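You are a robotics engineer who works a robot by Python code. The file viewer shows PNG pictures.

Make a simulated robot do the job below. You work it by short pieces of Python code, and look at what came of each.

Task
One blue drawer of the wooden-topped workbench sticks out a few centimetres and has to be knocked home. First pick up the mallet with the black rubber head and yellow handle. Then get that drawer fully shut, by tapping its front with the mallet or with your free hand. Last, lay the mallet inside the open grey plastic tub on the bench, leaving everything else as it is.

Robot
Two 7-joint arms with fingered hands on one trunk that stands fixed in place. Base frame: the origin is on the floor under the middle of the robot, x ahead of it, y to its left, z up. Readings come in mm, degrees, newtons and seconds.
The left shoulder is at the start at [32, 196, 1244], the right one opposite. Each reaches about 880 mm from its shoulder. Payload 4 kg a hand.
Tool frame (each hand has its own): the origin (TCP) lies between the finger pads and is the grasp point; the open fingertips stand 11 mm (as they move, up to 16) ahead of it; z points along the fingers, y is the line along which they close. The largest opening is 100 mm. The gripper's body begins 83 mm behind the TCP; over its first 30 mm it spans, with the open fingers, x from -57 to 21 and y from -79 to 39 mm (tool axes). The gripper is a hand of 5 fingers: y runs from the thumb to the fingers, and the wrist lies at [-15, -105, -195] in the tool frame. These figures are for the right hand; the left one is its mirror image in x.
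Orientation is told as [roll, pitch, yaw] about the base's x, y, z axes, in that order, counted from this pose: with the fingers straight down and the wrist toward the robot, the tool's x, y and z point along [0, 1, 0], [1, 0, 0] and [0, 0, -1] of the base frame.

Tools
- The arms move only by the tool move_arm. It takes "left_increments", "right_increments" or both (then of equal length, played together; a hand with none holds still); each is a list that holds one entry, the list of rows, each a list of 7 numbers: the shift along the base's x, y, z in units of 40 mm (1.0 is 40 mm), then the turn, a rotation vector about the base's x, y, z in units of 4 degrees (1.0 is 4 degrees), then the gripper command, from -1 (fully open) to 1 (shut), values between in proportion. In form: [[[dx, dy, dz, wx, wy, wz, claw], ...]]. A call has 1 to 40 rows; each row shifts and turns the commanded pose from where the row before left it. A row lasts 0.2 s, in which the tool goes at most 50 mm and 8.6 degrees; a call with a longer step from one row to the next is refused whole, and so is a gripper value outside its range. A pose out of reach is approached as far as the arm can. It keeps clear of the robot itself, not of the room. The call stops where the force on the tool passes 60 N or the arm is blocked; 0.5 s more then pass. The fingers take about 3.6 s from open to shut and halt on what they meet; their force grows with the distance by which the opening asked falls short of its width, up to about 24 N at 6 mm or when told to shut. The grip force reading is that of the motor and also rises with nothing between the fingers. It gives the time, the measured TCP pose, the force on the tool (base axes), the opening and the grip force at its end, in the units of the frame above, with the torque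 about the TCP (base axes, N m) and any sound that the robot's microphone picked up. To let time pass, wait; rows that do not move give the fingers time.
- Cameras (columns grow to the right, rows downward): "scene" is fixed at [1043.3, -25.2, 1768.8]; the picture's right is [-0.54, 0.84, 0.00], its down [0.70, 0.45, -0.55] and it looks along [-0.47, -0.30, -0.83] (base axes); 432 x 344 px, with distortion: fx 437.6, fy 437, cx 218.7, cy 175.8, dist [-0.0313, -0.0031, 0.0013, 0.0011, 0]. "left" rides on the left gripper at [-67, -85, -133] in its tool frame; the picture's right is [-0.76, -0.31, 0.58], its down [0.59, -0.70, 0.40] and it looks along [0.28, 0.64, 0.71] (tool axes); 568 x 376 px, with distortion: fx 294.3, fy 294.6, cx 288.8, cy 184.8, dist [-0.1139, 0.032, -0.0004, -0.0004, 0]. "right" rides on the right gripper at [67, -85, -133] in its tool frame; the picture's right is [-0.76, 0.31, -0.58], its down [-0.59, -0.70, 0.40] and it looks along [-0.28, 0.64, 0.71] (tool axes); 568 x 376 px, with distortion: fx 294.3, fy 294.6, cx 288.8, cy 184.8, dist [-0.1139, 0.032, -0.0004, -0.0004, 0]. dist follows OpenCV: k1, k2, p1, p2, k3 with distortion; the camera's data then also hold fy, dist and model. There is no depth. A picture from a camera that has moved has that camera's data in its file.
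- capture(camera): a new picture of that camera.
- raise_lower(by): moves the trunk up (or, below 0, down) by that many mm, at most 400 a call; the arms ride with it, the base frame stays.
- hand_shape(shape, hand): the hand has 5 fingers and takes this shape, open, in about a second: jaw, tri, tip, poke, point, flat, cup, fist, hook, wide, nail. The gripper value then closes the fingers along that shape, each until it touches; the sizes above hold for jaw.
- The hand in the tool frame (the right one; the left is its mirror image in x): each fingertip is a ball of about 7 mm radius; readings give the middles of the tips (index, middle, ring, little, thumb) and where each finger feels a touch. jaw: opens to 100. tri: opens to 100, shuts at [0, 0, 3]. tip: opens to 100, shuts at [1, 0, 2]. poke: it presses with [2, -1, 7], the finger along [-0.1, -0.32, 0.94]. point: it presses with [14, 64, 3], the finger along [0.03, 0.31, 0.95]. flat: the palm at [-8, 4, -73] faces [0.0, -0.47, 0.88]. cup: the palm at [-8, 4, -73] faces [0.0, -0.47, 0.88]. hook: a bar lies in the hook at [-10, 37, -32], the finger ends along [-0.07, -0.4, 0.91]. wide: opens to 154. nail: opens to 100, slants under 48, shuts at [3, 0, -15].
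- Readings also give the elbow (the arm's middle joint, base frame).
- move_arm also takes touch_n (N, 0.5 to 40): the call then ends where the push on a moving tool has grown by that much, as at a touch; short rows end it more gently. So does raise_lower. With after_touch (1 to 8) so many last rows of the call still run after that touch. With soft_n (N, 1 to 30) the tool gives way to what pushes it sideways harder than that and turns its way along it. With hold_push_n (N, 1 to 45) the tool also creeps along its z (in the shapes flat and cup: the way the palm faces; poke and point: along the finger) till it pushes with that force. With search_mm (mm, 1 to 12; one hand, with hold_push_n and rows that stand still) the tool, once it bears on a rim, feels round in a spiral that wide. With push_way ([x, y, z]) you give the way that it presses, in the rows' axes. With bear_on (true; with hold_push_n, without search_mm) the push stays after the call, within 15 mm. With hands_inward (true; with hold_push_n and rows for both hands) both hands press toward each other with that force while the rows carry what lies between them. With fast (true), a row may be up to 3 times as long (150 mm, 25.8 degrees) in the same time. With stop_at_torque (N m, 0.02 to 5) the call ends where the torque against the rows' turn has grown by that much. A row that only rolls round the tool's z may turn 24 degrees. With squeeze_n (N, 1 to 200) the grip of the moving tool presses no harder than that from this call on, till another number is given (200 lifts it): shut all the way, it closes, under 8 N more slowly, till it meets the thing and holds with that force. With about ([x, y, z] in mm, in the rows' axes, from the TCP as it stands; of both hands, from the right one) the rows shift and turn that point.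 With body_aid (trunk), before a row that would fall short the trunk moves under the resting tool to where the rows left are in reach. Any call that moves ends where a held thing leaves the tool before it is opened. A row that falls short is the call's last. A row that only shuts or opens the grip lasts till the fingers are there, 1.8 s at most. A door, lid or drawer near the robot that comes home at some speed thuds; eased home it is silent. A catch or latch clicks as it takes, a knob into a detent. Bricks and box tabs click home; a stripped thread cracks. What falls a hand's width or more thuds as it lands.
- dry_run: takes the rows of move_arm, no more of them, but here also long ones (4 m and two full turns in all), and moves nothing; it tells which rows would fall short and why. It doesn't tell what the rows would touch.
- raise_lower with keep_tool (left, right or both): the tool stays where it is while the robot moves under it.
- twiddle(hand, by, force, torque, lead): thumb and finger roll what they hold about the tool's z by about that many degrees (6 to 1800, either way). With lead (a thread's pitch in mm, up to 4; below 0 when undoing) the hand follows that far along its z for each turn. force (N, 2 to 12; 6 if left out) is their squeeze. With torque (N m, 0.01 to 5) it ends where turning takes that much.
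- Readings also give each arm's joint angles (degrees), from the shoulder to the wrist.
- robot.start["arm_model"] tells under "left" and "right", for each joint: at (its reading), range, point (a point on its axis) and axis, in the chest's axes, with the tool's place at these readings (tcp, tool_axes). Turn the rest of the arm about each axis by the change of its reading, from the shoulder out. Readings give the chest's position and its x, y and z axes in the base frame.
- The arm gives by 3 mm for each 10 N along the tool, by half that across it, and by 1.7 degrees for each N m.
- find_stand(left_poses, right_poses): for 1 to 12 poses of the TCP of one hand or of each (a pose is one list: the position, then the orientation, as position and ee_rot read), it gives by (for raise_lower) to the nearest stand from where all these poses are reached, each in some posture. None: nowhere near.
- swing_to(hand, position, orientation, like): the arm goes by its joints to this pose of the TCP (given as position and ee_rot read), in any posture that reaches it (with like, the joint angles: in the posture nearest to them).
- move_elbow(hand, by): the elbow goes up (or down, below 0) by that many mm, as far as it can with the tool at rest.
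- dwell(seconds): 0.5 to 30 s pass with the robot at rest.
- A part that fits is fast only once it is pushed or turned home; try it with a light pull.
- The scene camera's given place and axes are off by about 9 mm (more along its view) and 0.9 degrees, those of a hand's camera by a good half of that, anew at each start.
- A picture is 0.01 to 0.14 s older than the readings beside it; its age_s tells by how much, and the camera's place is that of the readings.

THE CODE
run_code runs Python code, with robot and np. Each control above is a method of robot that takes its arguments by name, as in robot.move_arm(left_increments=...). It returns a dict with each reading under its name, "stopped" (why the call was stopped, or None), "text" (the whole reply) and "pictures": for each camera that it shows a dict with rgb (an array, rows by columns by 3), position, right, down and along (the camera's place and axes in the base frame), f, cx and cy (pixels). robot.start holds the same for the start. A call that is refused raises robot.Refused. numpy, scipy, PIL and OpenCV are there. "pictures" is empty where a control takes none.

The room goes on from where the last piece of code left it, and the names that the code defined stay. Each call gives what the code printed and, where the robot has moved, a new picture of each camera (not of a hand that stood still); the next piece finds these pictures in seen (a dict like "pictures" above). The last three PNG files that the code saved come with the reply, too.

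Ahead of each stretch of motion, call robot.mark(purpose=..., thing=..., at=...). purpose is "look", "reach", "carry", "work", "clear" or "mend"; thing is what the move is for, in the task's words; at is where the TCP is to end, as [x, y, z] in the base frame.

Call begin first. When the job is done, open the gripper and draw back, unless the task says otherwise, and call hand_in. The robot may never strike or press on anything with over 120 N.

Request:
begin()

```text
The code runs in /workdir/runs/start0.
clock: 0.0
left_position: [515.6, 71.4, 1171.7]
left_ee_rot: [0.0, 0.1, 0.0]
left_ft_force: [-1.1, 0.1, 0.1]
left_moment: [-0.02, 0.0, -0.02]
left_grip_width: 99.7
left_finger_force: 0.0
left_shape: jaw
left_fingertips: [[-5.8, 55.3, 1.4], [11.4, 56.7, 4.0], [28.4, 58.0, 0.3], [43.0, 53.5, -20.4], [0.3, -57.6, 2.7]]
left_joint angles: [83.7, 32.0, -57.8, 113.9, 56.2, -107.0, 65.7]
left_elbow: [338.5, 355.8, 1213.5]
right_position: [412.5, -364.2, 1140.6]
right_ee_rot: [0.0, 0.0, 0.0]
right_ft_force: [0.0, -0.1, -1.1]
right_moment: [-0.02, -0.02, 0.01]
right_grip_width: 99.7
right_finger_force: 0.1
right_shape: jaw
right_fingertips: [[6.6, 55.1, -0.1], [-11.0, 56.6, 3.1], [-27.6, 56.7, 0.3], [-43.6, 53.2, -20.9], [-0.2, -58.4, 2.6]]
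right_joint angles: [42.5, 96.4, -25.5, 128.4, 81.0, -68.6, 38.4]
right_elbow: [37.3, -539.9, 1281.8]
trunk travel left (down, up): [-442.0, 305.0]
chest position: [12.1, -1.2, 1243.6]
chest axes: [[0.9992, -0.0001, -0.0397], [0.0001, 1.0, 0.0001], [0.0397, -0.0001, 0.9992]]
at 0 s; pictures: scene, right, left
```

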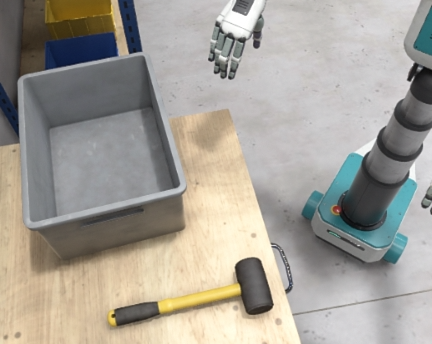

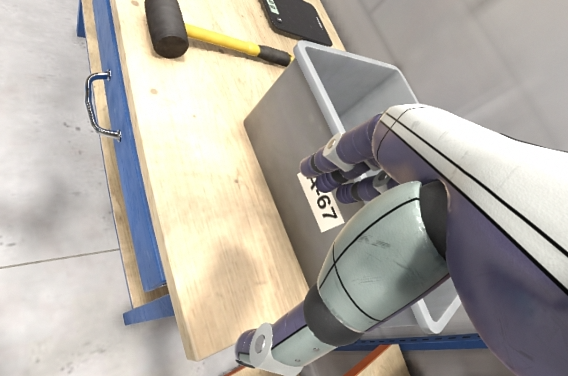

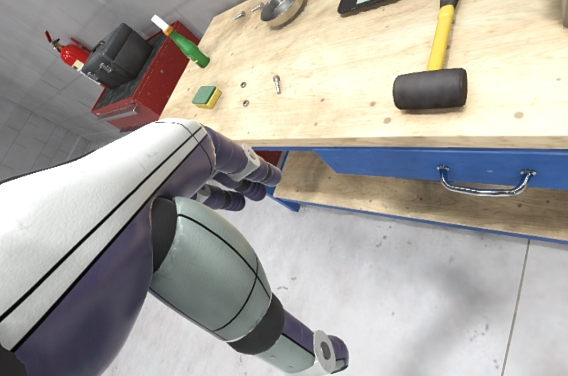

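```python
import cv2, json
from PIL import Image
S=robot.start
print({k:v for k,v in S.items() if k not in('pictures','text')})
P0=S['pictures']
for k,p in P0.items():
    print(k,{a:(b if a!='rgb' else b.shape) for a,b in p.items()})
    im=Image.fromarray(p['rgb']); im=im.resize((im.width*3,im.height*3),Image.LANCZOS); im.save(f's_{k}.png')
```

```text
{'stopped': None, 'clock': 0.0, 'left_position': [515.6, 71.4, 1171.7], 'left_ee_rot': [0.0, 0.1, 0.0], 'left_ft_force': [-1.1, 0.1, 0.1], 'left_moment': [-0.02, 0.0, -0.02], 'left_grip_width': 99.7, 'left_finger_force': 0.0, 'left_shape': 'jaw', 'left_fingertips': [[-5.8, 55.3, 1.4], [11.4, 56.7, 4.0], [28.4, 58.0, 0.3], [43.0, 53.5, -20.4], [0.3, -57.6, 2.7]], 'left_joint angles': [83.7, 32.0, -57.8, 113.9, 56.2, -107.0, 65.7], 'left_elbow': [338.5, 355.8, 1213.5], 'right_position': [412.5, -364.2, 1140.6], 'right_ee_rot': [0.0, 0.0, 0.0], 'right_ft_force': [0.0, -0.1, -1.1], 'right_moment': [-0.02, -0.02, 0.01], 'right_grip_width': 99.7, 'right_finger_force': 0.1, 'right_shape': 'jaw', 'right_fingertips': [[6.6, 55.1, -0.1], [-11.0, 56.6, 3.1], [-27.6, 56.7, 0.3], [-43.6, 53.2, -20.9], [-0.2, -58.4, 2.6]], 'right_joint angles': [42.5, 96.4, -25.5, 128.4, 81.0, -68.6, 38.4], 'right_elbow': [37.3, -539.9, 1281.8], 'trunk travel left (down, up)': [-442.0, 305.0], 'chest position': [12.1, -1.2, 1243.6], 'chest axes': [[0.9992, -0.0001, -0.0397], [0.0001, 1.0, 0.0001], [0.0397, -0.0001, 0.9992]], 'arm_model': {'left': {'at': [83.73, 32.02, -57.83, 113.86, 56.24, -107.02, 65.66], 'range': [[-66.0, 170.0], [-23.0, 147.0], [-147.0, 147.0], [2.0, 144.0], [-164.0, 164.0], [-115.0, 115.0], [-172.0, 172.0]], 'point': [[19.5, 125.3, 0.3], [19.5, 196.3, 0.3], [106.3, 250.9, -9.3], [324.1, 356.4, -16.8], [366.0, 274.1, 34.8], [391.8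, 86.5, 137.5], [426.6, 86.4, 94.9]], 'axis': [[0.0, -1.0, 0.0001], [0.1089, 0.0001, 0.9941], [-0.8429, -0.5301, 0.0924], [0.1884, -0.4515, -0.8722], [-0.12, 0.8708, -0.4767], [-0.7057, -0.4126, -0.576], [-0.6325, 0.0006, 0.7746]], 'slides': [False, False, False, False, False, False, False], 'tcp': [504.5, 71.3, -53.2], 'tool_axes': [[0.0, 1.0, -0.0007], [0.9992, 0.0, 0.039], [0.039, -0.0007, -0.9992]]}, 'right': {'at': [42.48, 96.43, -25.47, 128.36, 80.99, -68.65, 38.45], 'range': [[-66.0, 170.0], [-23.0, 147.0], [-147.0, 147.0], [2.0, 144.0], [-164.0, 164.0], [-115.0, 115.0], [-172.0, 172.0]], 'point': [[19.5, -125.1, 0.3], [19.5, -196.1, 0.3], [11.7, -298.4, 8.8], [22.6, -538.6, 37.6], [119.4, -504.5, 63.4], [290.8, -379.8, 102.1], [325.6, -379.8, 59.6]], 'axis': [[0.0, -1.0, 0.0001], [-0.7373, -0.0001, -0.6756], [-0.0757, -0.9937, 0.0827], [-0.2889, 0.1012, 0.952], [0.7953, 0.5789, 0.1799], [0.4811, -0.7833, 0.3937], [0.6331, -0.0003, -0.7741]], 'slides': [False, False, False, False, False, False, False], 'tcp': [403.6, -364.8, -88.5], 'tool_axes': [[0.0003, 1.0, -0.0001], [0.9992, -0.0003, 0.0397], [0.0397, -0.0001, -0.9992]]}}}
scene {'position': array([1043.3,  -25.2, 1768.8]), 'right': array([-0.5365,  0.8439,  0.    ]), 'down': array([ 0.7027,  0.4467, -0.5537]), 'along': array([-0.4673, -0.2971, -0.8327]), 'f': 437.6, 'cx': 218.7, 'cy': 175.8, 'fy': 437.0, 'dist': array([-0.0313, -0.0031,  0.0013,  0.0011,  0.    ]), 'model': 'radial', 'age_s': 0.067, 'rgb': (344, 432, 3)}
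right {'position': array([ 328. , -296.4, 1273.5]), 'right': array([ 0.3065, -0.7578,  0.576 ]), 'down': array([-0.7047, -0.5875, -0.3979]), 'along': array([ 0.6399, -0.2839, -0.714 ]), 'f': 294.3, 'cx': 288.8, 'cy': 184.8, 'fy': 294.6, 'dist': array([-0.1139,  0.032 , -0.0004, -0.0004,  0.    ]), 'model': 'radial', 'age_s': 0.073, 'rgb': (376, 568, 3)}
left {'position': array([ 430.2,    3.7, 1302.8]), 'right': array([-0.3073, -0.7571, -0.5766]), 'down': array([-0.7031,  0.5889, -0.3985]), 'along': array([ 0.6412,  0.2829, -0.7133]), 'f': 294.3, 'cx': 288.8, 'cy': 184.8, 'fy': 294.6, 'dist': array([-0.1139,  0.032 , -0.0004, -0.0004,  0.    ]), 'model': 'radial', 'age_s': 0.089, 'rgb': (376, 568, 3)}
at 0 s; pictures: s_scene.png, s_right.png, s_left.png
```

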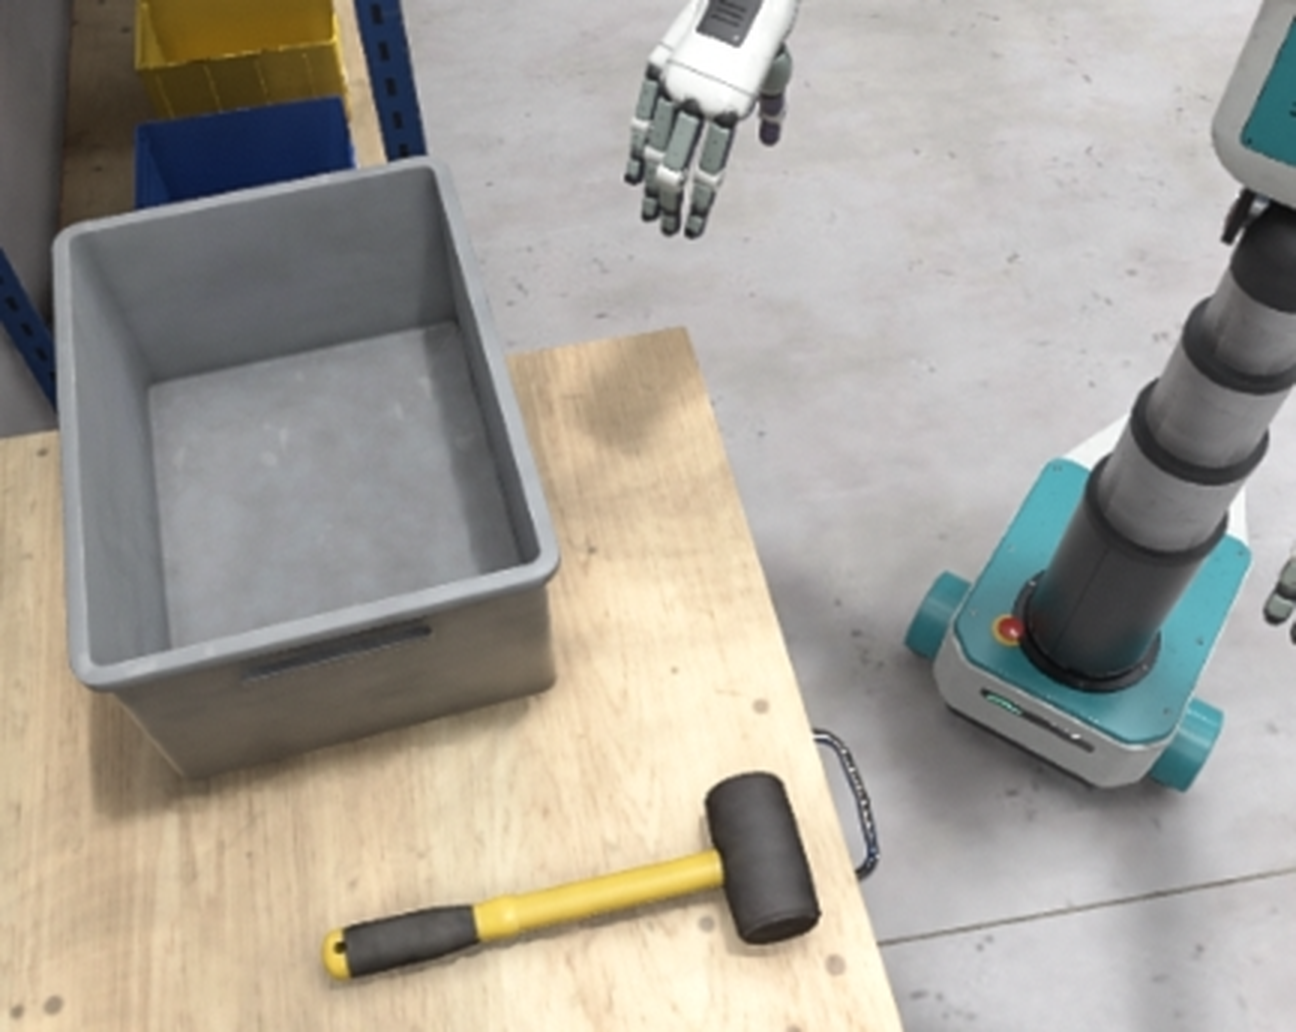

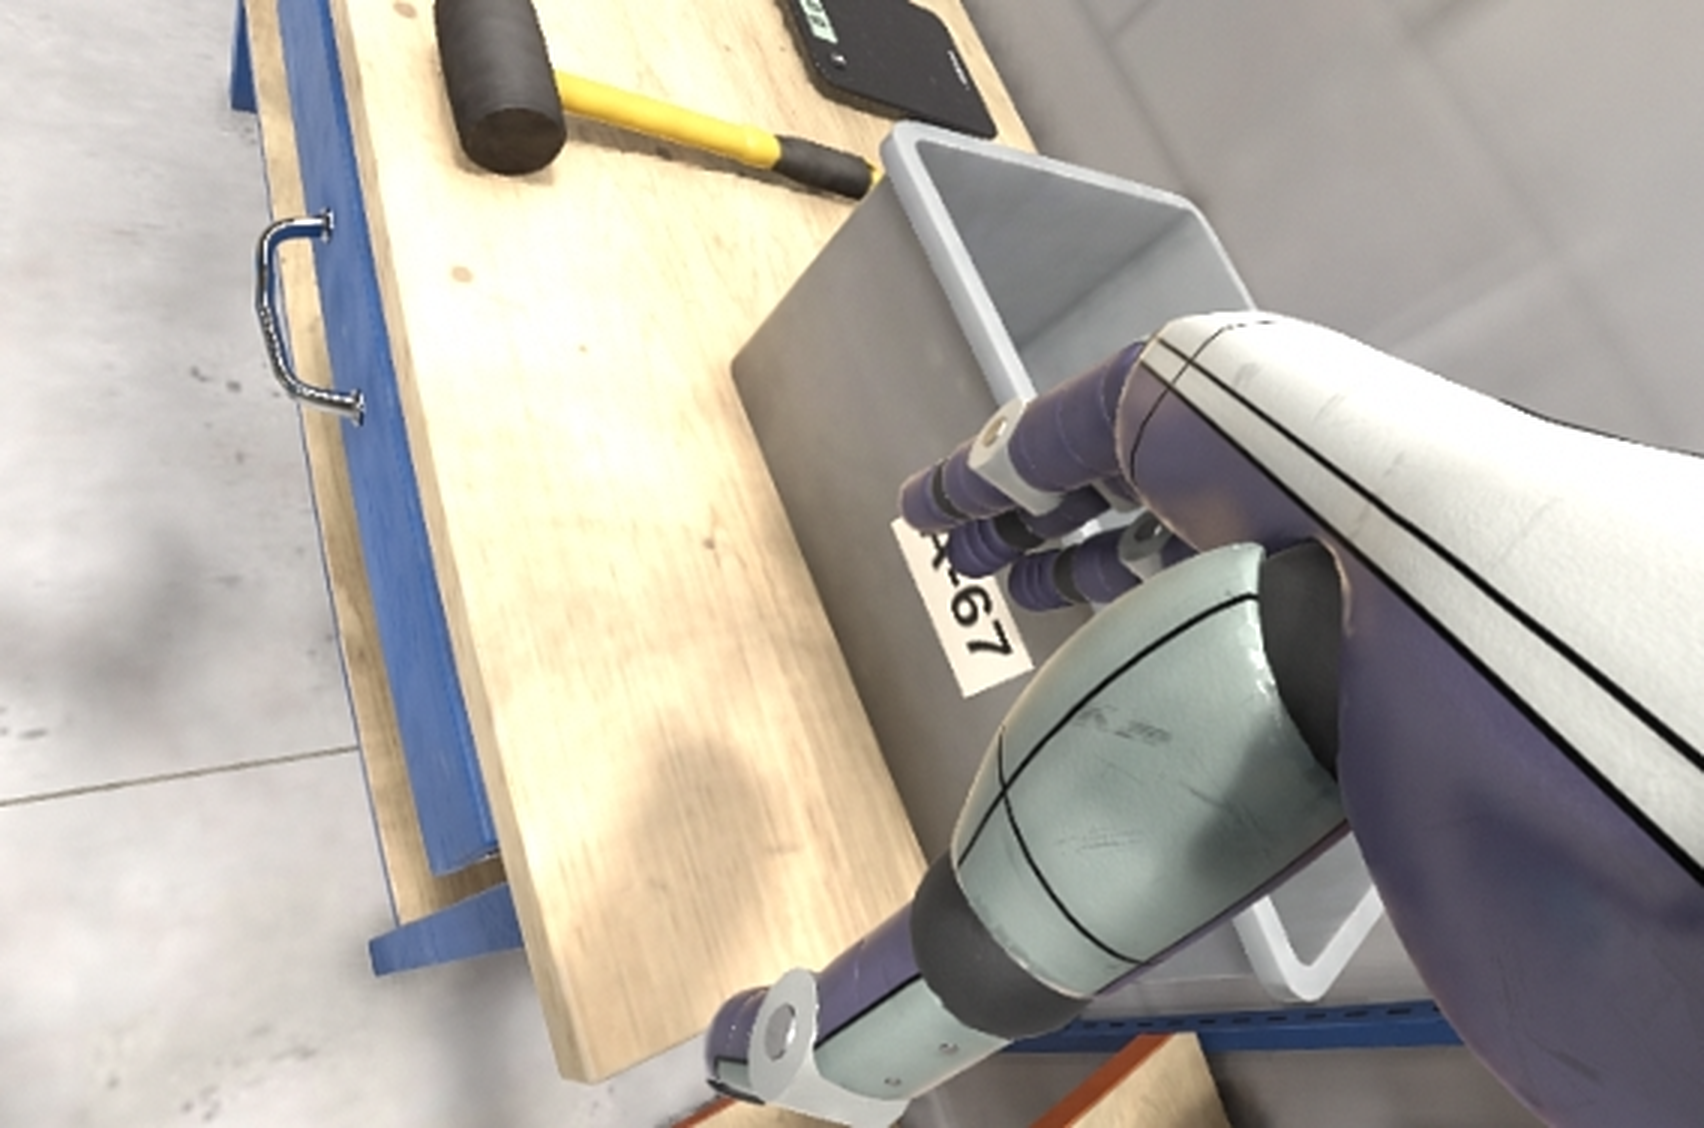

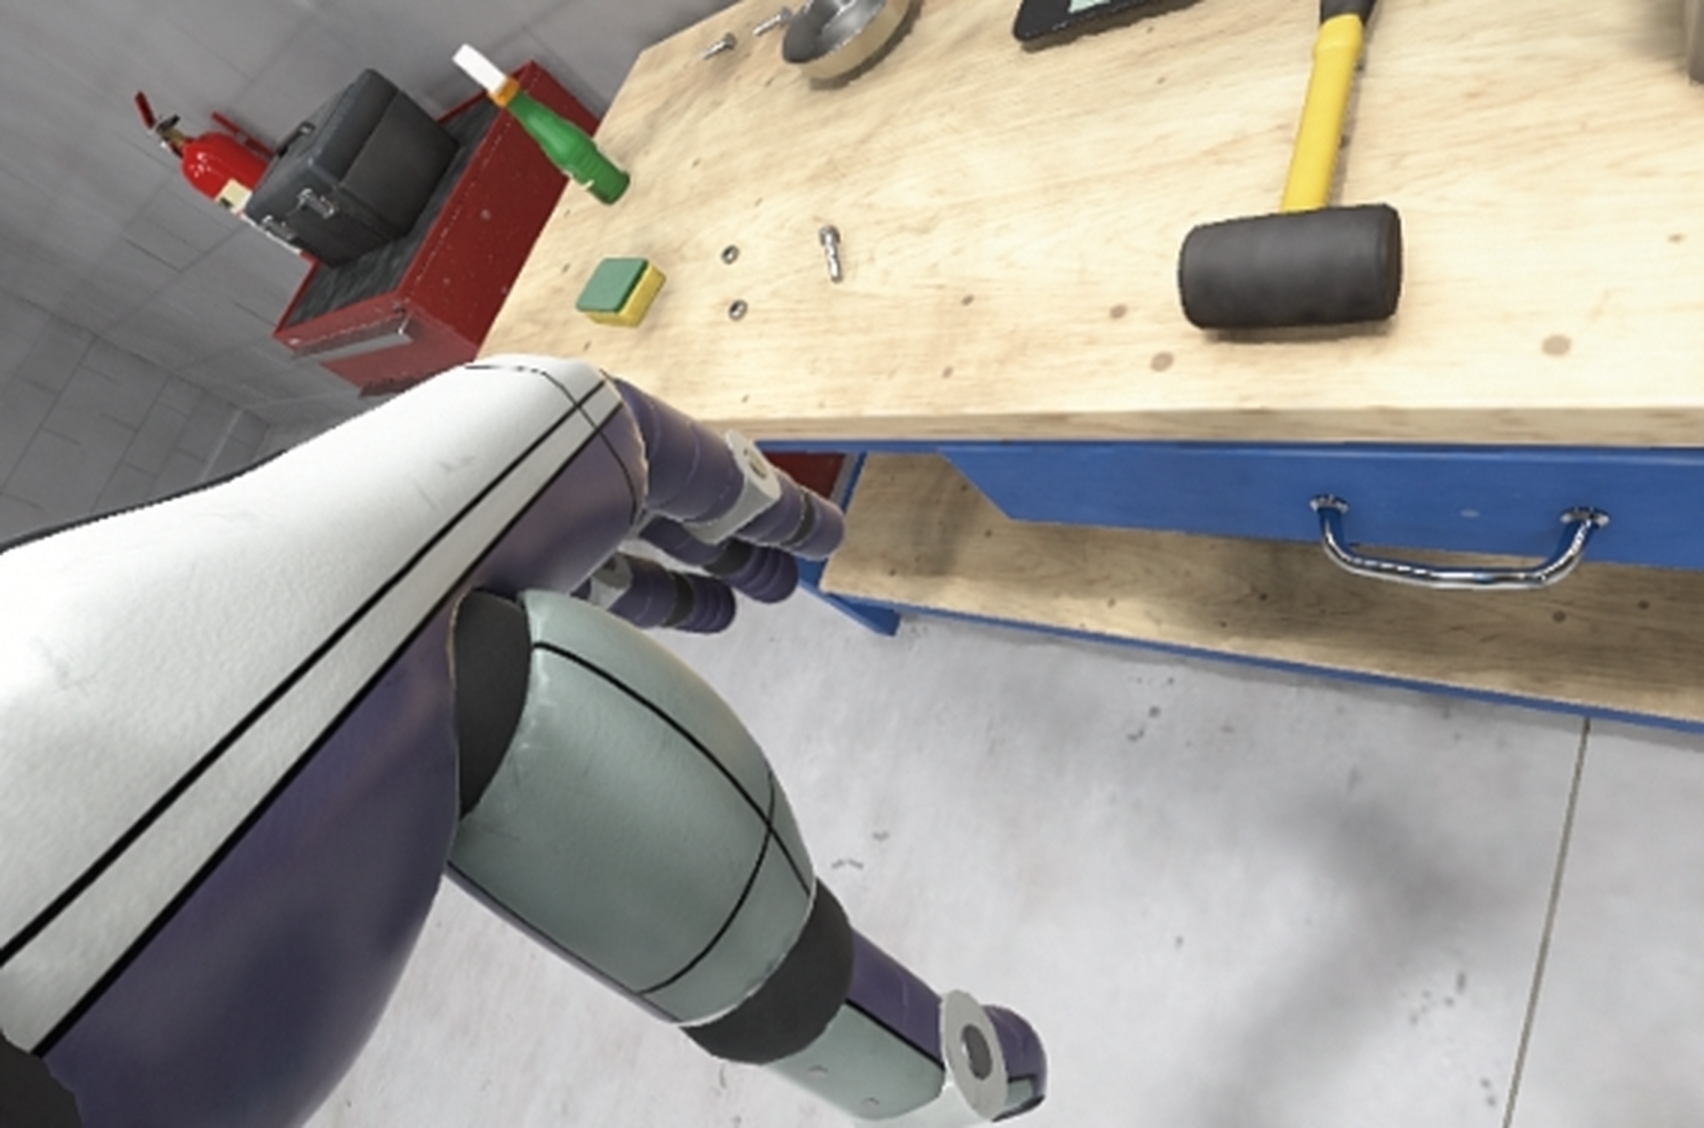

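```python
from scipy.spatial.transform import Rotation as Rot
from scipy.optimize import least_squares
np.set_printoptions(precision=1,suppress=True,linewidth=160)
def K(p): return np.array([[p['f'],0,p['cx']],[0,p.get('fy',p['f']),p['cy']],[0,0,1.]])
def Rc(p):
    M=np.array([p['right'],p['down'],p['along']],float).T
    u,s,vt=np.linalg.svd(M); return u@vt
def ray(p,uv):
    n=cv2.undistortPoints(np.array([[uv]],float),K(p),np.array(p['dist'],float))[0,0]
    d=Rc(p)@np.array([n[0],n[1],1.]); return np.array(p['position'],float),d/np.linalg.norm(d)
def proj(p,X):
    X=np.atleast_2d(np.array(X,float)); Xc=(X-p['position'])@Rc(p)
    uv,_=cv2.projectPoints(Xc,np.zeros(3),np.zeros(3),K(p),np.array(p['dist'],float)); return uv[:,0]
def tri(obs):
    A=np.zeros((3,3));b=np.zeros(3)
    for p,uv in obs:
        o,d=ray(p,uv);M=np.eye(3)-np.outer(d,d);A+=M;b+=M@o
    X=np.linalg.solve(A,b)
    return X,[ (proj(p,X)[0]-uv).round(1).tolist() for p,uv in obs]
def onz(p,uv,z):
    o,d=ray(p,uv);return o+d*(z-o[2])/d[2]
def u3(u,v,s=3): return np.array([(u+.5)/s-.5,(v+.5)/s-.5])
sc,ri,le=P0['scene'],P0['right'],P0['left']
F={'k1':dict(scene=(761,706),right=(461,273),left=(1556,345)),
'k2':dict(scene=(835,965),right=(405,9),left=(1161,361)),
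'k3':dict(scene=(706,923),left=(1118,311)),
'k4':dict(scene=(674,670),right=(583,348),left=(1676,238)),
'k5':dict(scene=(591,550),right=(709,543)),
'corner':dict(scene=(686,326),right=(590,1083)),
'hL':dict(right=(327,224),left=(1329,505)),
'hR':dict(right=(358,407),left=(1585,517)),
'neck':dict(scene=(720,868),right=(560,88),left=(1305,208)),
'grip':dict(scene=(475,922),right=(777,150),left=(1343,18)),
'tubTopFL':dict(scene=(553,572),right=(893,128)),
'tubBotFL':dict(scene=(553,686),right=(733,368)),
'tubTopFR':dict(scene=(440,160),right=(1305,997)),
'tubTopBL':dict(scene=(80,680),right=(1195,200)),
}
for n,o in F.items():
    print(n,*tri([(P0[c],u3(*uv)) for c,uv in o.items()]))
```

```text
k1 [ 643.  -183.   898.5] [[2.6, 0.1], [1.7, 3.3], [-1.9, -2.6]]
k2 [777.9 -48.  898.4] [[3.5, -0.2], [2.9, 3.9], [-1.6, -1.5]]
k3 [810.8 -91.8 919. ] [[19.5, 13.2], [19.5, -18.5]]
k4 [ 652.8 -252.2  898. ] [[2.4, 0.5], [1.0, 3.2], [-2.0, -3.3]]
k5 [ 601.6 -363.7  901.6] [[1.3, 0.7], [2.2, 0.7]]
corner [ 359.3 -428.4  899.1] [[0.4, 0.3], [1.1, 0.3]]
hL [687.3 -76.2 807.9] [[-0.8, 0.4], [-0.3, -0.9]]
hR [ 600.9 -166.2  803.4] [[-1.0, 0.5], [-0.4, -1.1]]
neck [ 773.  -146.9  930. ] [[0.6, -1.5], [1.3, 2.5], [-3.7, 0.4]]
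grip [ 887.  -259.2  920. ] [[2.4, 0.0], [1.1, 3.1], [-2.7, -1.6]]
tubTopFL [ 718.3 -304.9 1079.5] [[1.4, 0.8], [2.0, 0.8]]
tubBotFL [ 714.9 -321.3  901.5] [[1.3, 0.6], [1.6, 0.6]]
tubTopFR [ 458.4 -597.2 1083.7] [[-0.2, -0.4], [-0.8, -0.4]]
tubTopBL [ 931.7 -490.  1087.7] [[1.8, 1.8], [2.1, 0.5]]
at 0 s; pictures: none, as the robot has not moved
```

```python
def avg(cam,n=4):
    ps=[robot.capture(camera=cam)['pictures'][cam] for _ in range(n)]
    p=dict(ps[-1]); p['rgb']=np.mean([q['rgb'].astype(float) for q in ps],0).round().astype(np.uint8); return p
from PIL import ImageDraw
def zoom(p,box,s,name,pts=None,step=10):
    x0,y0,x1,y1=box
    im=Image.fromarray(p['rgb']).crop(box).resize(((x1-x0)*s,(y1-y0)*s),Image.BICUBIC)
    d=ImageDraw.Draw(im)
    for x in range((x0//step+1)*step,x1,step):
        X=(x-x0+.5)*s; d.line([X,0,X,8],fill='red'); d.text((X+2,8),str(x),fill='red')
    for y in range((y0//step+1)*step,y1,step):
        Y=(y-y0+.5)*s; d.line([0,Y,8,Y],fill='red'); d.text((10,Y-5),str(y),fill='red')
    if pts is not None:
        for u,v in pts:
            X=(u-x0+.5)*s;Y=(v-y0+.5)*s; d.ellipse([X-2,Y-2,X+2,Y+2],fill='red')
    im.save(name)
A0={c:avg(c,3) for c in('scene','right','left')}
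print(robot.capture(camera='scene')['text'])
zoom(A0['right'],(100,240,220,370),8,'a.png')
zoom(A0['left'],(230,120,400,230),8,'b.png')
zoom(A0['right'],(60,0,210,150),7,'c.png')
```

```text
taken
at 0 s; pictures: a.png, b.png, c.png
```

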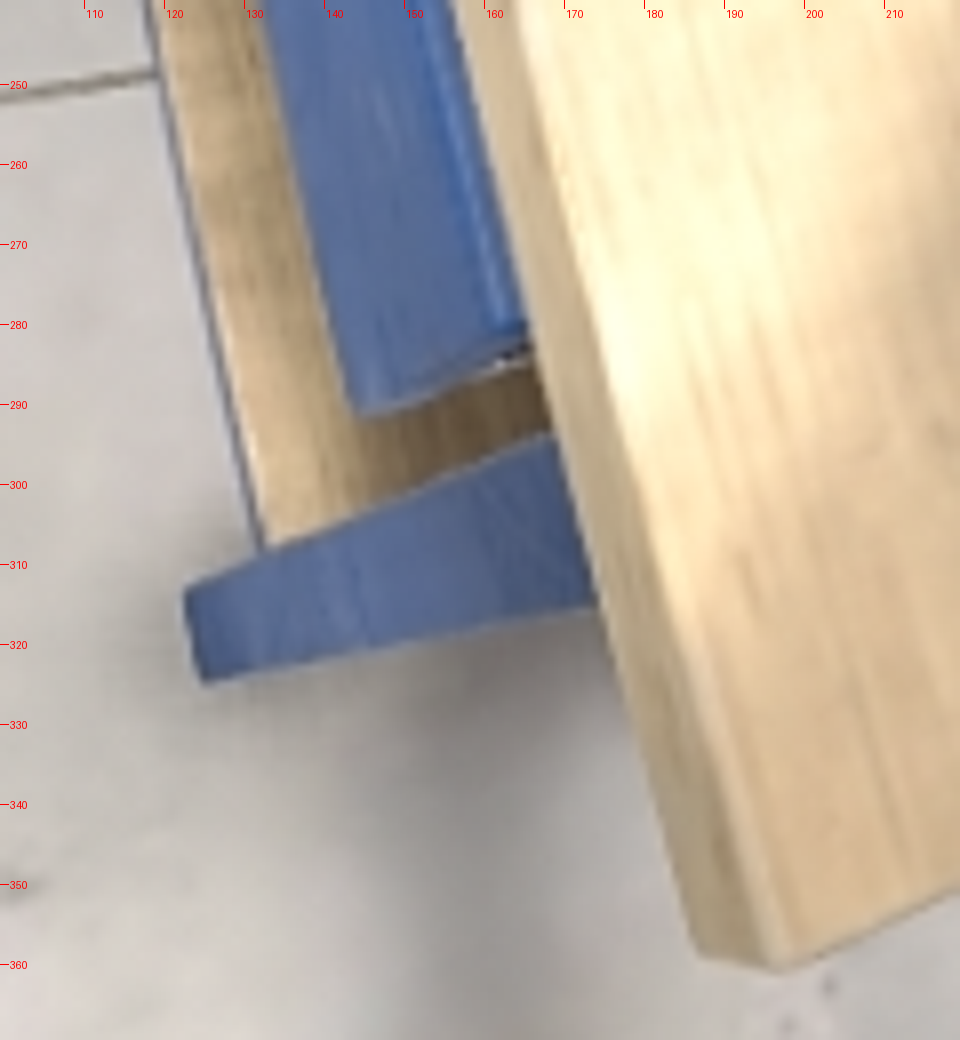

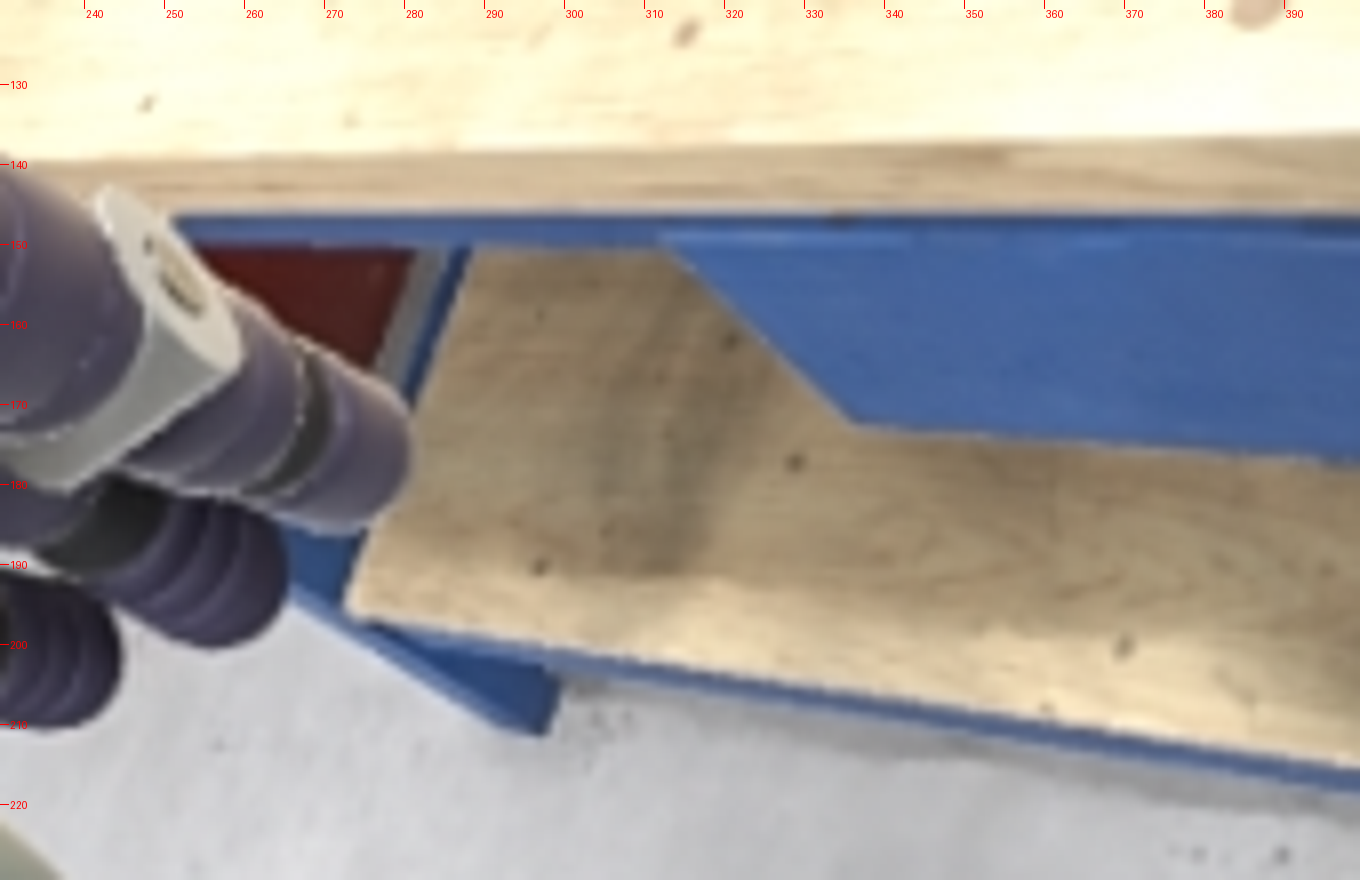

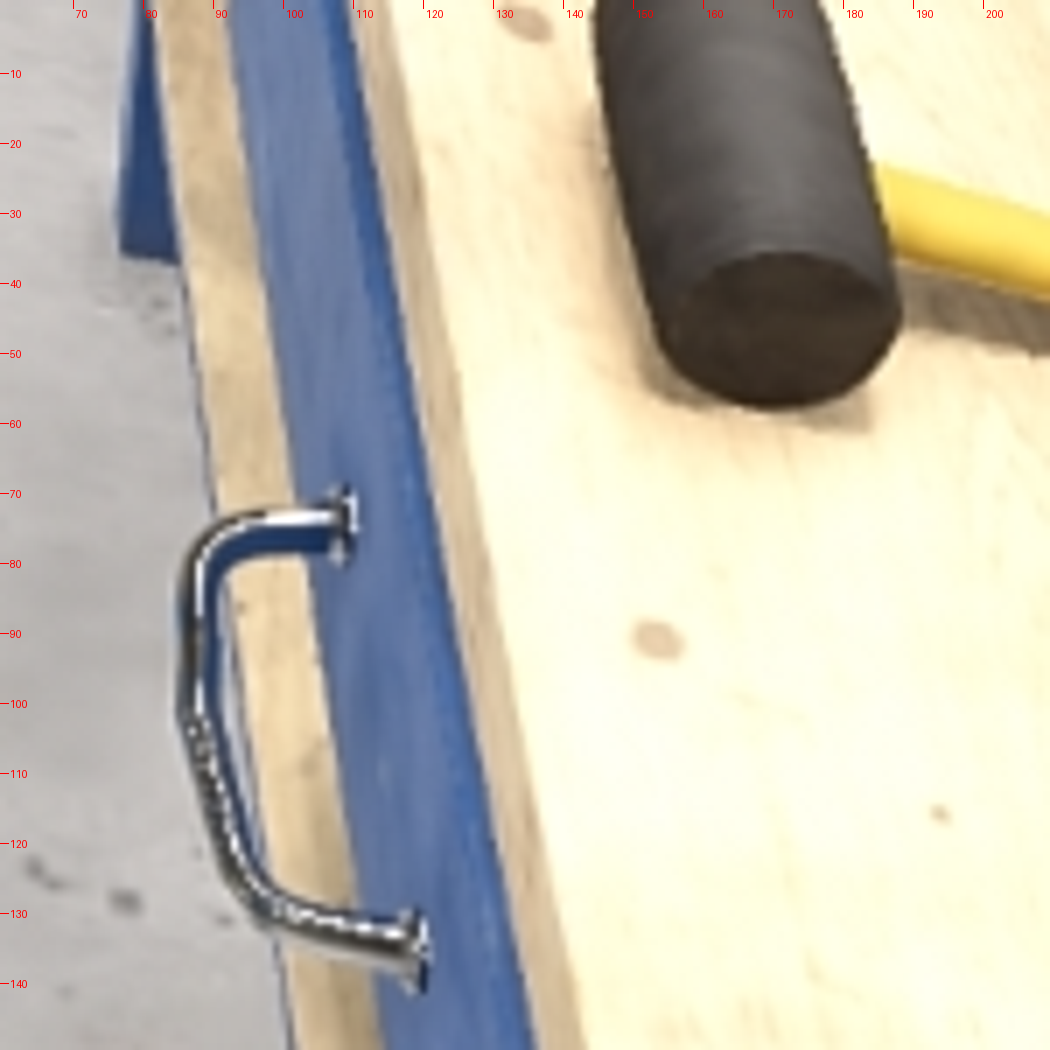

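```python
zoom(A0['scene'],(95,215,310,344),7,'a.png')
zoom(A0['left'],(360,0,568,210),6,'b.png')
R0=np.array([[0,1,0],[1,0,0],[0,0,-1.]]).T
def Rt(rpy): return Rot.from_euler('xyz',rpy,degrees=True).as_matrix()@R0
def rpy(R): return Rot.from_matrix(R@R0.T).as_euler('xyz',degrees=True)
def tips(r,h): return np.array(r[h+'_fingertips'])@Rt(r[h+'_ee_rot']).T+r[h+'_position']
print(proj(sc,tips(S,'right')),proj(sc,tips(S,'left')))
print(proj(ri,tips(S,'right')),proj(le,tips(S,'left')))
zoom(A0['scene'],(190,10,280,120),9,'c.png',proj(sc,tips(S,'right')))
```

```text
[[232.6  75.4]
 [224.9  73.7]
 [218.1  69.7]
 [212.4  58. ]
 [257.1  44.3]] [[426.2 201.1]
 [435.8 207.6]
 [447.1 212.1]
 [463.3 207.8]
 [449.7 155. ]]
[[307.3 170.8]
 [323.3 186.2]
 [342.4 198. ]
 [379.3 203.7]
 [249.2 346.3]] [[269.  170.8]
 [253.  185.6]
 [232.4 196.1]
 [197.4 201.8]
 [325.4 343.3]]
at 0 s; pictures: a.png, b.png, c.png
```

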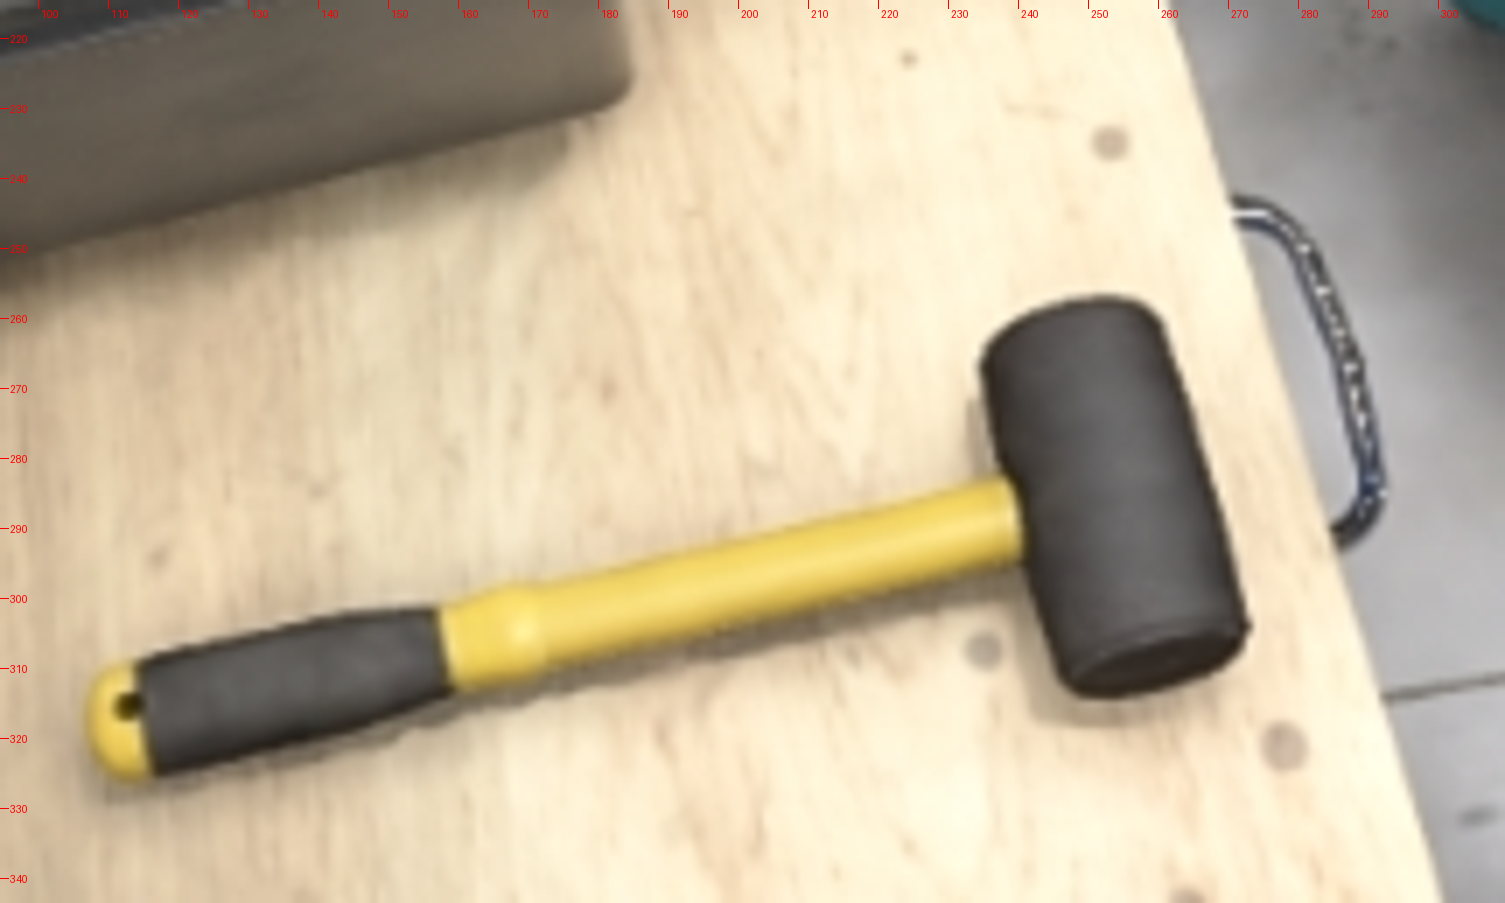

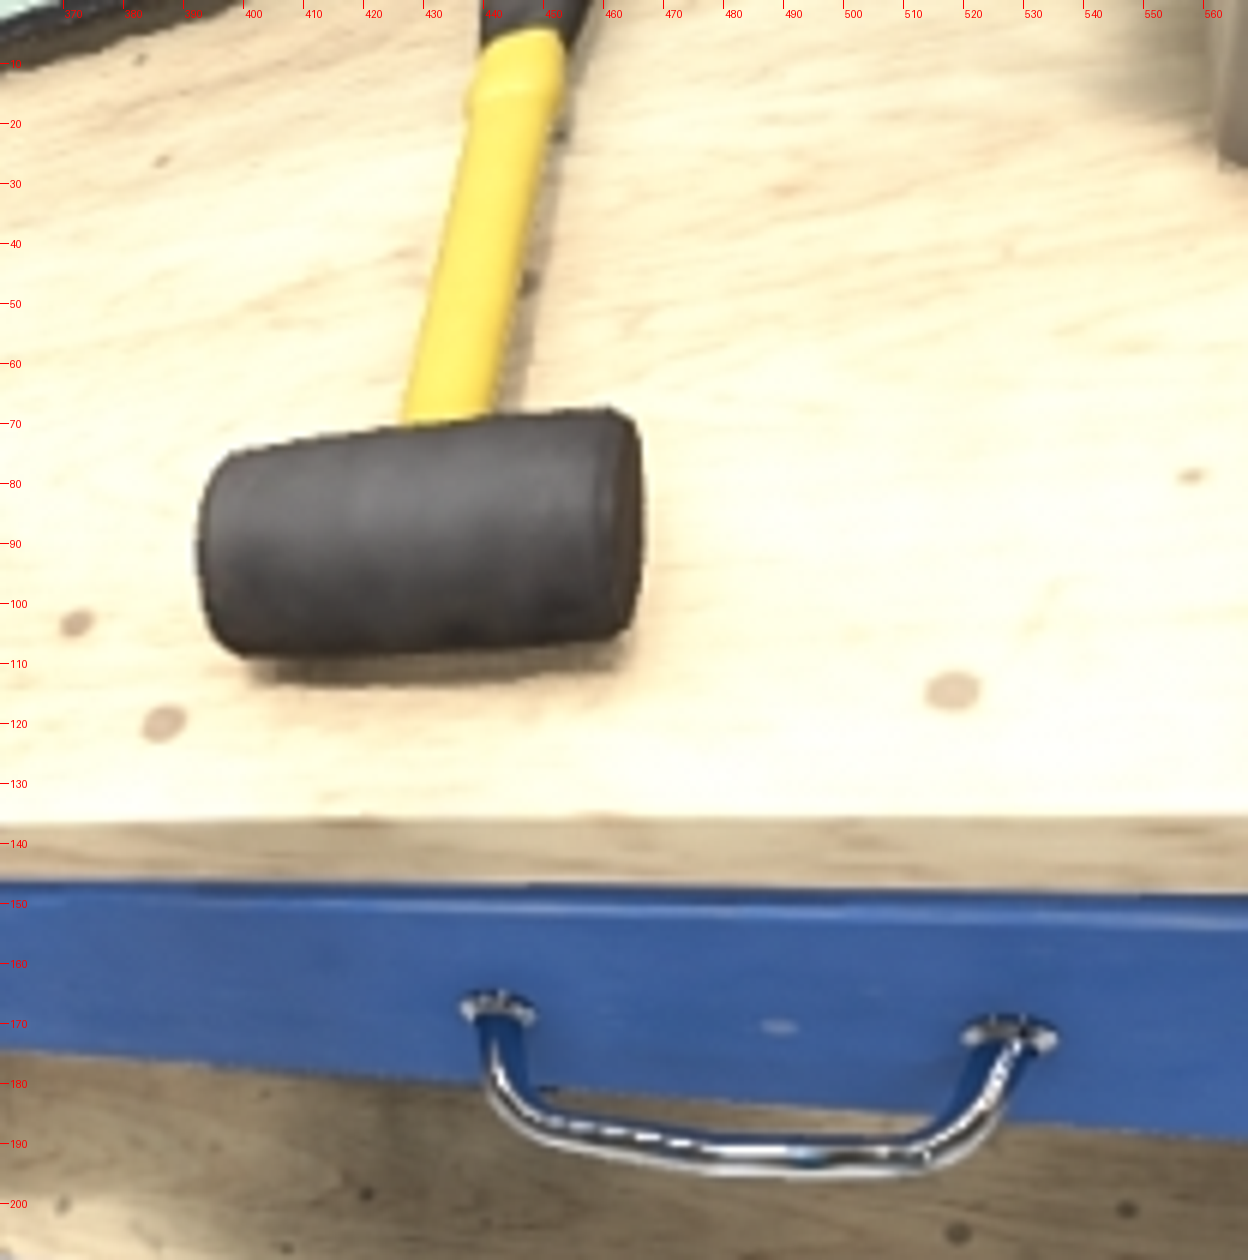

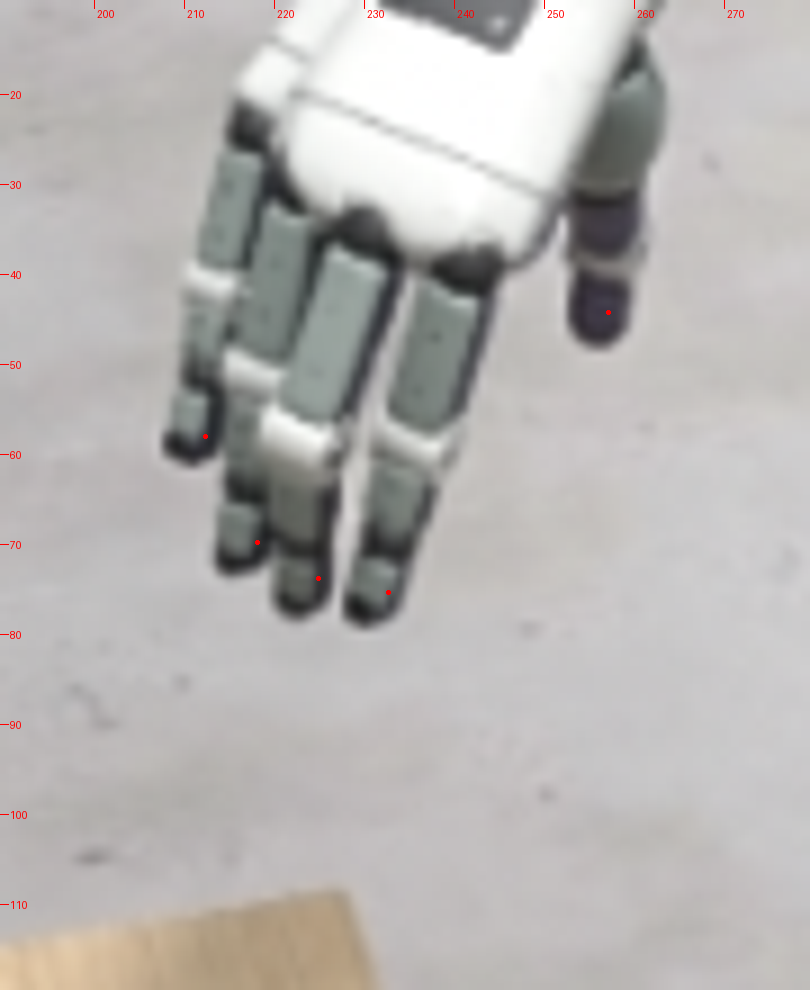

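```python
CAL={c:np.zeros(6) for c in('scene','right','left')}
def cor(p,d):
    q=dict(p);R=Rc(p);R2=R@Rot.from_rotvec(np.radians(d[3:])).as_matrix()
    q['position']=np.array(p['position'])+R@d[:3];q['right'],q['down'],q['along']=R2.T;return q
top={'k1':dict(scene=(253,234.9),right=(153.4,91),left=(518.3,114.7)),
'k2':dict(scene=(278,321.1),right=(134.8,2.9),left=(386.8,120)),
'k4':dict(scene=(224.3,222.9),right=(193.8,115.7),left=(557.9,78.8)),
'k5':dict(scene=u3(591,550),right=u3(709,543))}
edge=dict(scene=[(261.5,215),(270,242),(285,291),(300.5,343),(232,119)],
 right=[(164.5,242),(180,300),(195,355),(115.5,2),(127,70),(143,148)],
 left=[(240,139),(300,137.8),(365,136.4),(460,135.2),(560,135.2)])
hd={'hL':dict(right=(108.6,74.8),left=(442.3,167.6)),'hR':dict(right=(118.8,135.4),left=(527.8,172))}
tp={'scene':[(tips(S,'right'),[(230.5,76),(222.8,75),(216.2,70.4),(210.6,58.2),(256,44.8)]),(tips(S,'left')[:1],[(425.5,203)])],
 'left':[(tips(S,'left')[:3],[(270,175.5),(255,189.8),(234.5,200.2)])],
 'right':[(tips(S,'right')[:3],[u3(930,499),u3(979,545),u3(1039,580)])]}
cams=['scene','right','left']
def frame(x):
    cx,cy,zt,yaw=x[18:22];a=np.radians(yaw)
    return np.array([cx,cy,zt]),np.array([np.cos(a),np.sin(a),0]),np.array([np.sin(a),-np.cos(a),0])
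def res(x):
    r=[];C={c:cor(P0[c],x[6*i:6*i+6]) for i,c in enumerate(cams)}
    r+=list(x[0:6]/[4,4,7,.5,.5,.5])+list(x[6:12]/[2.5,2.5,4,.3,.3,.3])+list(x[12:18]/[2.5,2.5,4,.3,.3,.3])
    O,U,V=frame(x)
    for j,(n,o) in enumerate(top.items()):
        X=np.array([x[26+2*j],x[27+2*j],O[2]])
        for c,uv in o.items(): r+=list((proj(C[c],X)[0]-uv)/.4)
    r+=list((proj(C['scene'],O)[0]-(228.3,108))/.8)+list((proj(C['right'],O)[0]-(196.5,361.5))/.8)
    for c,l in edge.items():
        for uv in l:
            X=onz(C[c],uv,O[2]); r.append((X-O)@V/1.5)
    for j,(n,o) in enumerate(hd.items()):
        X=O+U*x[22+j]+V*x[24];X[2]=x[25]
        for c,uv in o.items(): r+=list((proj(C[c],X)[0]-uv)/.6)
    for c,l in tp.items():
        for X,uv in l: r+=list(((proj(C[c],X)-np.array(uv))/(1 if c=='scene' else 2)).ravel())
    return np.array(r)
x0=np.r_[np.zeros(18),359,-428,900,46,480,355,-10,805,643,-183,778,-48,653,-252,601,-363]
so=least_squares(res,x0);x=so.x;print(x,so.cost,res(x))
print(np.sqrt(np.diag(np.linalg.inv(so.jac.T@so.jac))))
for i,c in enumerate(cams): CAL[c]=x[6*i:6*i+6]
C={c:cor(A0[c],CAL[c]) for c in cams}
O,U,V=frame(x);ZT=O[2];Z=np.array([0,0,1.])
def B(X): X=np.array(X);return np.array([(X-O)@U,(X-O)@V,X[2]])
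def W(u,v,z): return np.array([O[0],O[1],0])+U*u+V*v+Z*z
def onv(p,uv,v):
    o,d=ray(p,uv);return o+d*(v-(o-O)@V)/(d@V)
print('drawer corners',[B(onv(C['right'],uv,x[24])) for uv in[(144.5,292),(162,282)]],[B(onv(C['left'],uv,x[24])) for uv in[(312,149),(336,172.3),(560,153),(560,188.5)]])
print('top thickness',B(onv(C['right'],(186.5,359),0)),B(onv(C['left'],(460,146.7),0)))
print('leg',[B(onz(C['right'],uv,0)) for uv in[(122.5,313),(125,325),(76.5,36)]],B(onz(C['left'],(297.5,211.5),0)))
for n,o in F.items():
    X,e=tri([(C[c],u3(*uv)) for c,uv in o.items()]);print(n,X,B(X),e)
print('robot',B([0,0,0]),B([32,196,1244]),B([32,-196,1244]),B(S['left_position']),B(S['right_position']))
```

```text
[   1.4   -0.4    5.5    0.1    0.3   -0.4   -2.2    1.8    3.2   -0.4    0.3    0.5   -1.    -3.1   -2.2    0.     0.    -0.3  356.2 -425.5  901.7   45.
  483.3  355.4   -5.   800.5  641.  -184.6  775.3  -50.6  650.5 -252.7  596.6 -363. ] 10.418080266573472 [ 0.4 -0.1  0.8  0.2  0.5 -0.8 -0.9  0.7  0.8 -1.3  1.   1.7 -0.4 -1.2 -0.6  0.1  0.1 -1.   0.2 -0.   0.1  0.2 -0.1  0.  -0.2 -0.1 -0.1 -0.1 -0.1  0.  -0.1
  0.3 -0.1  0.   0.1  0.   0.2  0.1  0.1  0.1  0.1  0.3 -0.4  0.2  0.1 -0.   0.2  1.  -0.5 -0.1  0.5  0.5 -0.1 -0.9 -0.4  0.6 -0.3 -0.3 -0.2 -0.9  0.1 -0.2
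  0.1  0.3  0.2 -0.1  0.   0.2  0.3 -0.2  0.3 -0.9  0.  -0.4 -0.  -0.  -0.3 -0.  -1.1  0.6  0.3 -0.1 -0.2 -0.  -0.2 -0.1 -0.2 -0.1 -0.2 -0.  -0.6  0.1]
[3.1 3.2 2.9 0.2 0.2 0.2 1.2 1.  2.  0.2 0.2 0.2 1.2 1.1 1.9 0.2 0.2 0.2 1.7 1.5 1.8 0.2 2.4 1.9 0.9 2.8 1.3 0.9 1.7 1.1 1.3 1.  1.3 1.2]
drawer corners [array([100.4,  -5. , 753.7]), array([100. ,  -5. , 866.6])] [array([732.6,  -5. , 862.7]), array([734.4,  -5. , 747.9]), array([321.7,  -5. , 863.2]), array([310. ,  -5. , 746.4])]
top thickness [  1.1  -0.  867.2] [446.1  -0.  867.6]
leg [array([91.8, 58.8,  0. ]), array([48.1, 58.3,  0. ]), array([1411.5,   56. ,    0. ])] [1416.5   59.2    0. ]
k1 [ 641.  -184.2  902.1] [371.9  31.  902.1] [[-0.1, -0.1], [-0.1, 0.1], [-0.3, 0.1]]
k2 [775.6 -50.3 901.6] [561.8  31.6 901.6] [[-0.0, -0.1], [0.0, 0.1], [-0.1, 0.0]]
k3 [806.7 -90.  928.4] [555.7  81.6 928.4] [[18.3, 12.6], [18.6, -17.3]]
k4 [ 650.4 -252.8  901.7] [330.   86.1 901.7] [[-0.1, -0.1], [-0.2, 0.1], [-0.2, -0.2]]
k5 [ 596.6 -363.1  901.8] [214.  126.  901.8] [[0.1, 0.0], [0.1, 0.0]]
corner [ 357.2 -425.   902.5] [  1.    0.3 902.5] [[0.0, 0.0], [0.1, 0.0]]
hL [693.3 -80.1 801.8] [482.6  -5.6 801.8] [[-0.2, 0.1], [-0.1, -0.2]]
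hR [ 603.7 -170.6  800.9] [355.2  -5.  800.9] [[-0.0, 0.0], [-0.0, -0.0]]
neck [ 770.4 -148.4  932.9] [488.7  97.3 932.9] [[-2.7, -1.8], [-0.7, -1.3], [-1.9, 2.6]]
grip [ 883.3 -260.1  922.5] [489.5 256.  922.5] [[-1.0, -0.8], [-0.4, -0.4], [-0.5, 0.8]]
tubTopFL [ 712.5 -306.3 1076.8] [ 336.1  167.9 1076.8] [[-0.4, -0.3], [-0.6, -0.3]]
tubBotFL [ 709.3 -321.7  900.7] [323.  176.5 900.7] [[-0.6, -0.3], [-0.7, -0.3]]
tubTopFR [ 453.7 -595.6 1080.8] [ -51.4  189.2 1080.8] [[-0.2, -0.6], [-1.4, -0.7]]
tubTopBL [ 925.4 -492.4 1082.2] [ 354.9  450.  1082.2] [[-0.2, -0.2], [-0.2, -0.1]]
robot [  49.3 -552.7    0. ] [ 210.6 -668.6 1244. ] [ -66.8 -391.6 1244. ] [ 464.2 -238.4 1171.7] [  83.1   -3.5 1140.6]
at 0 s; pictures: none, as the robot has not moved
```

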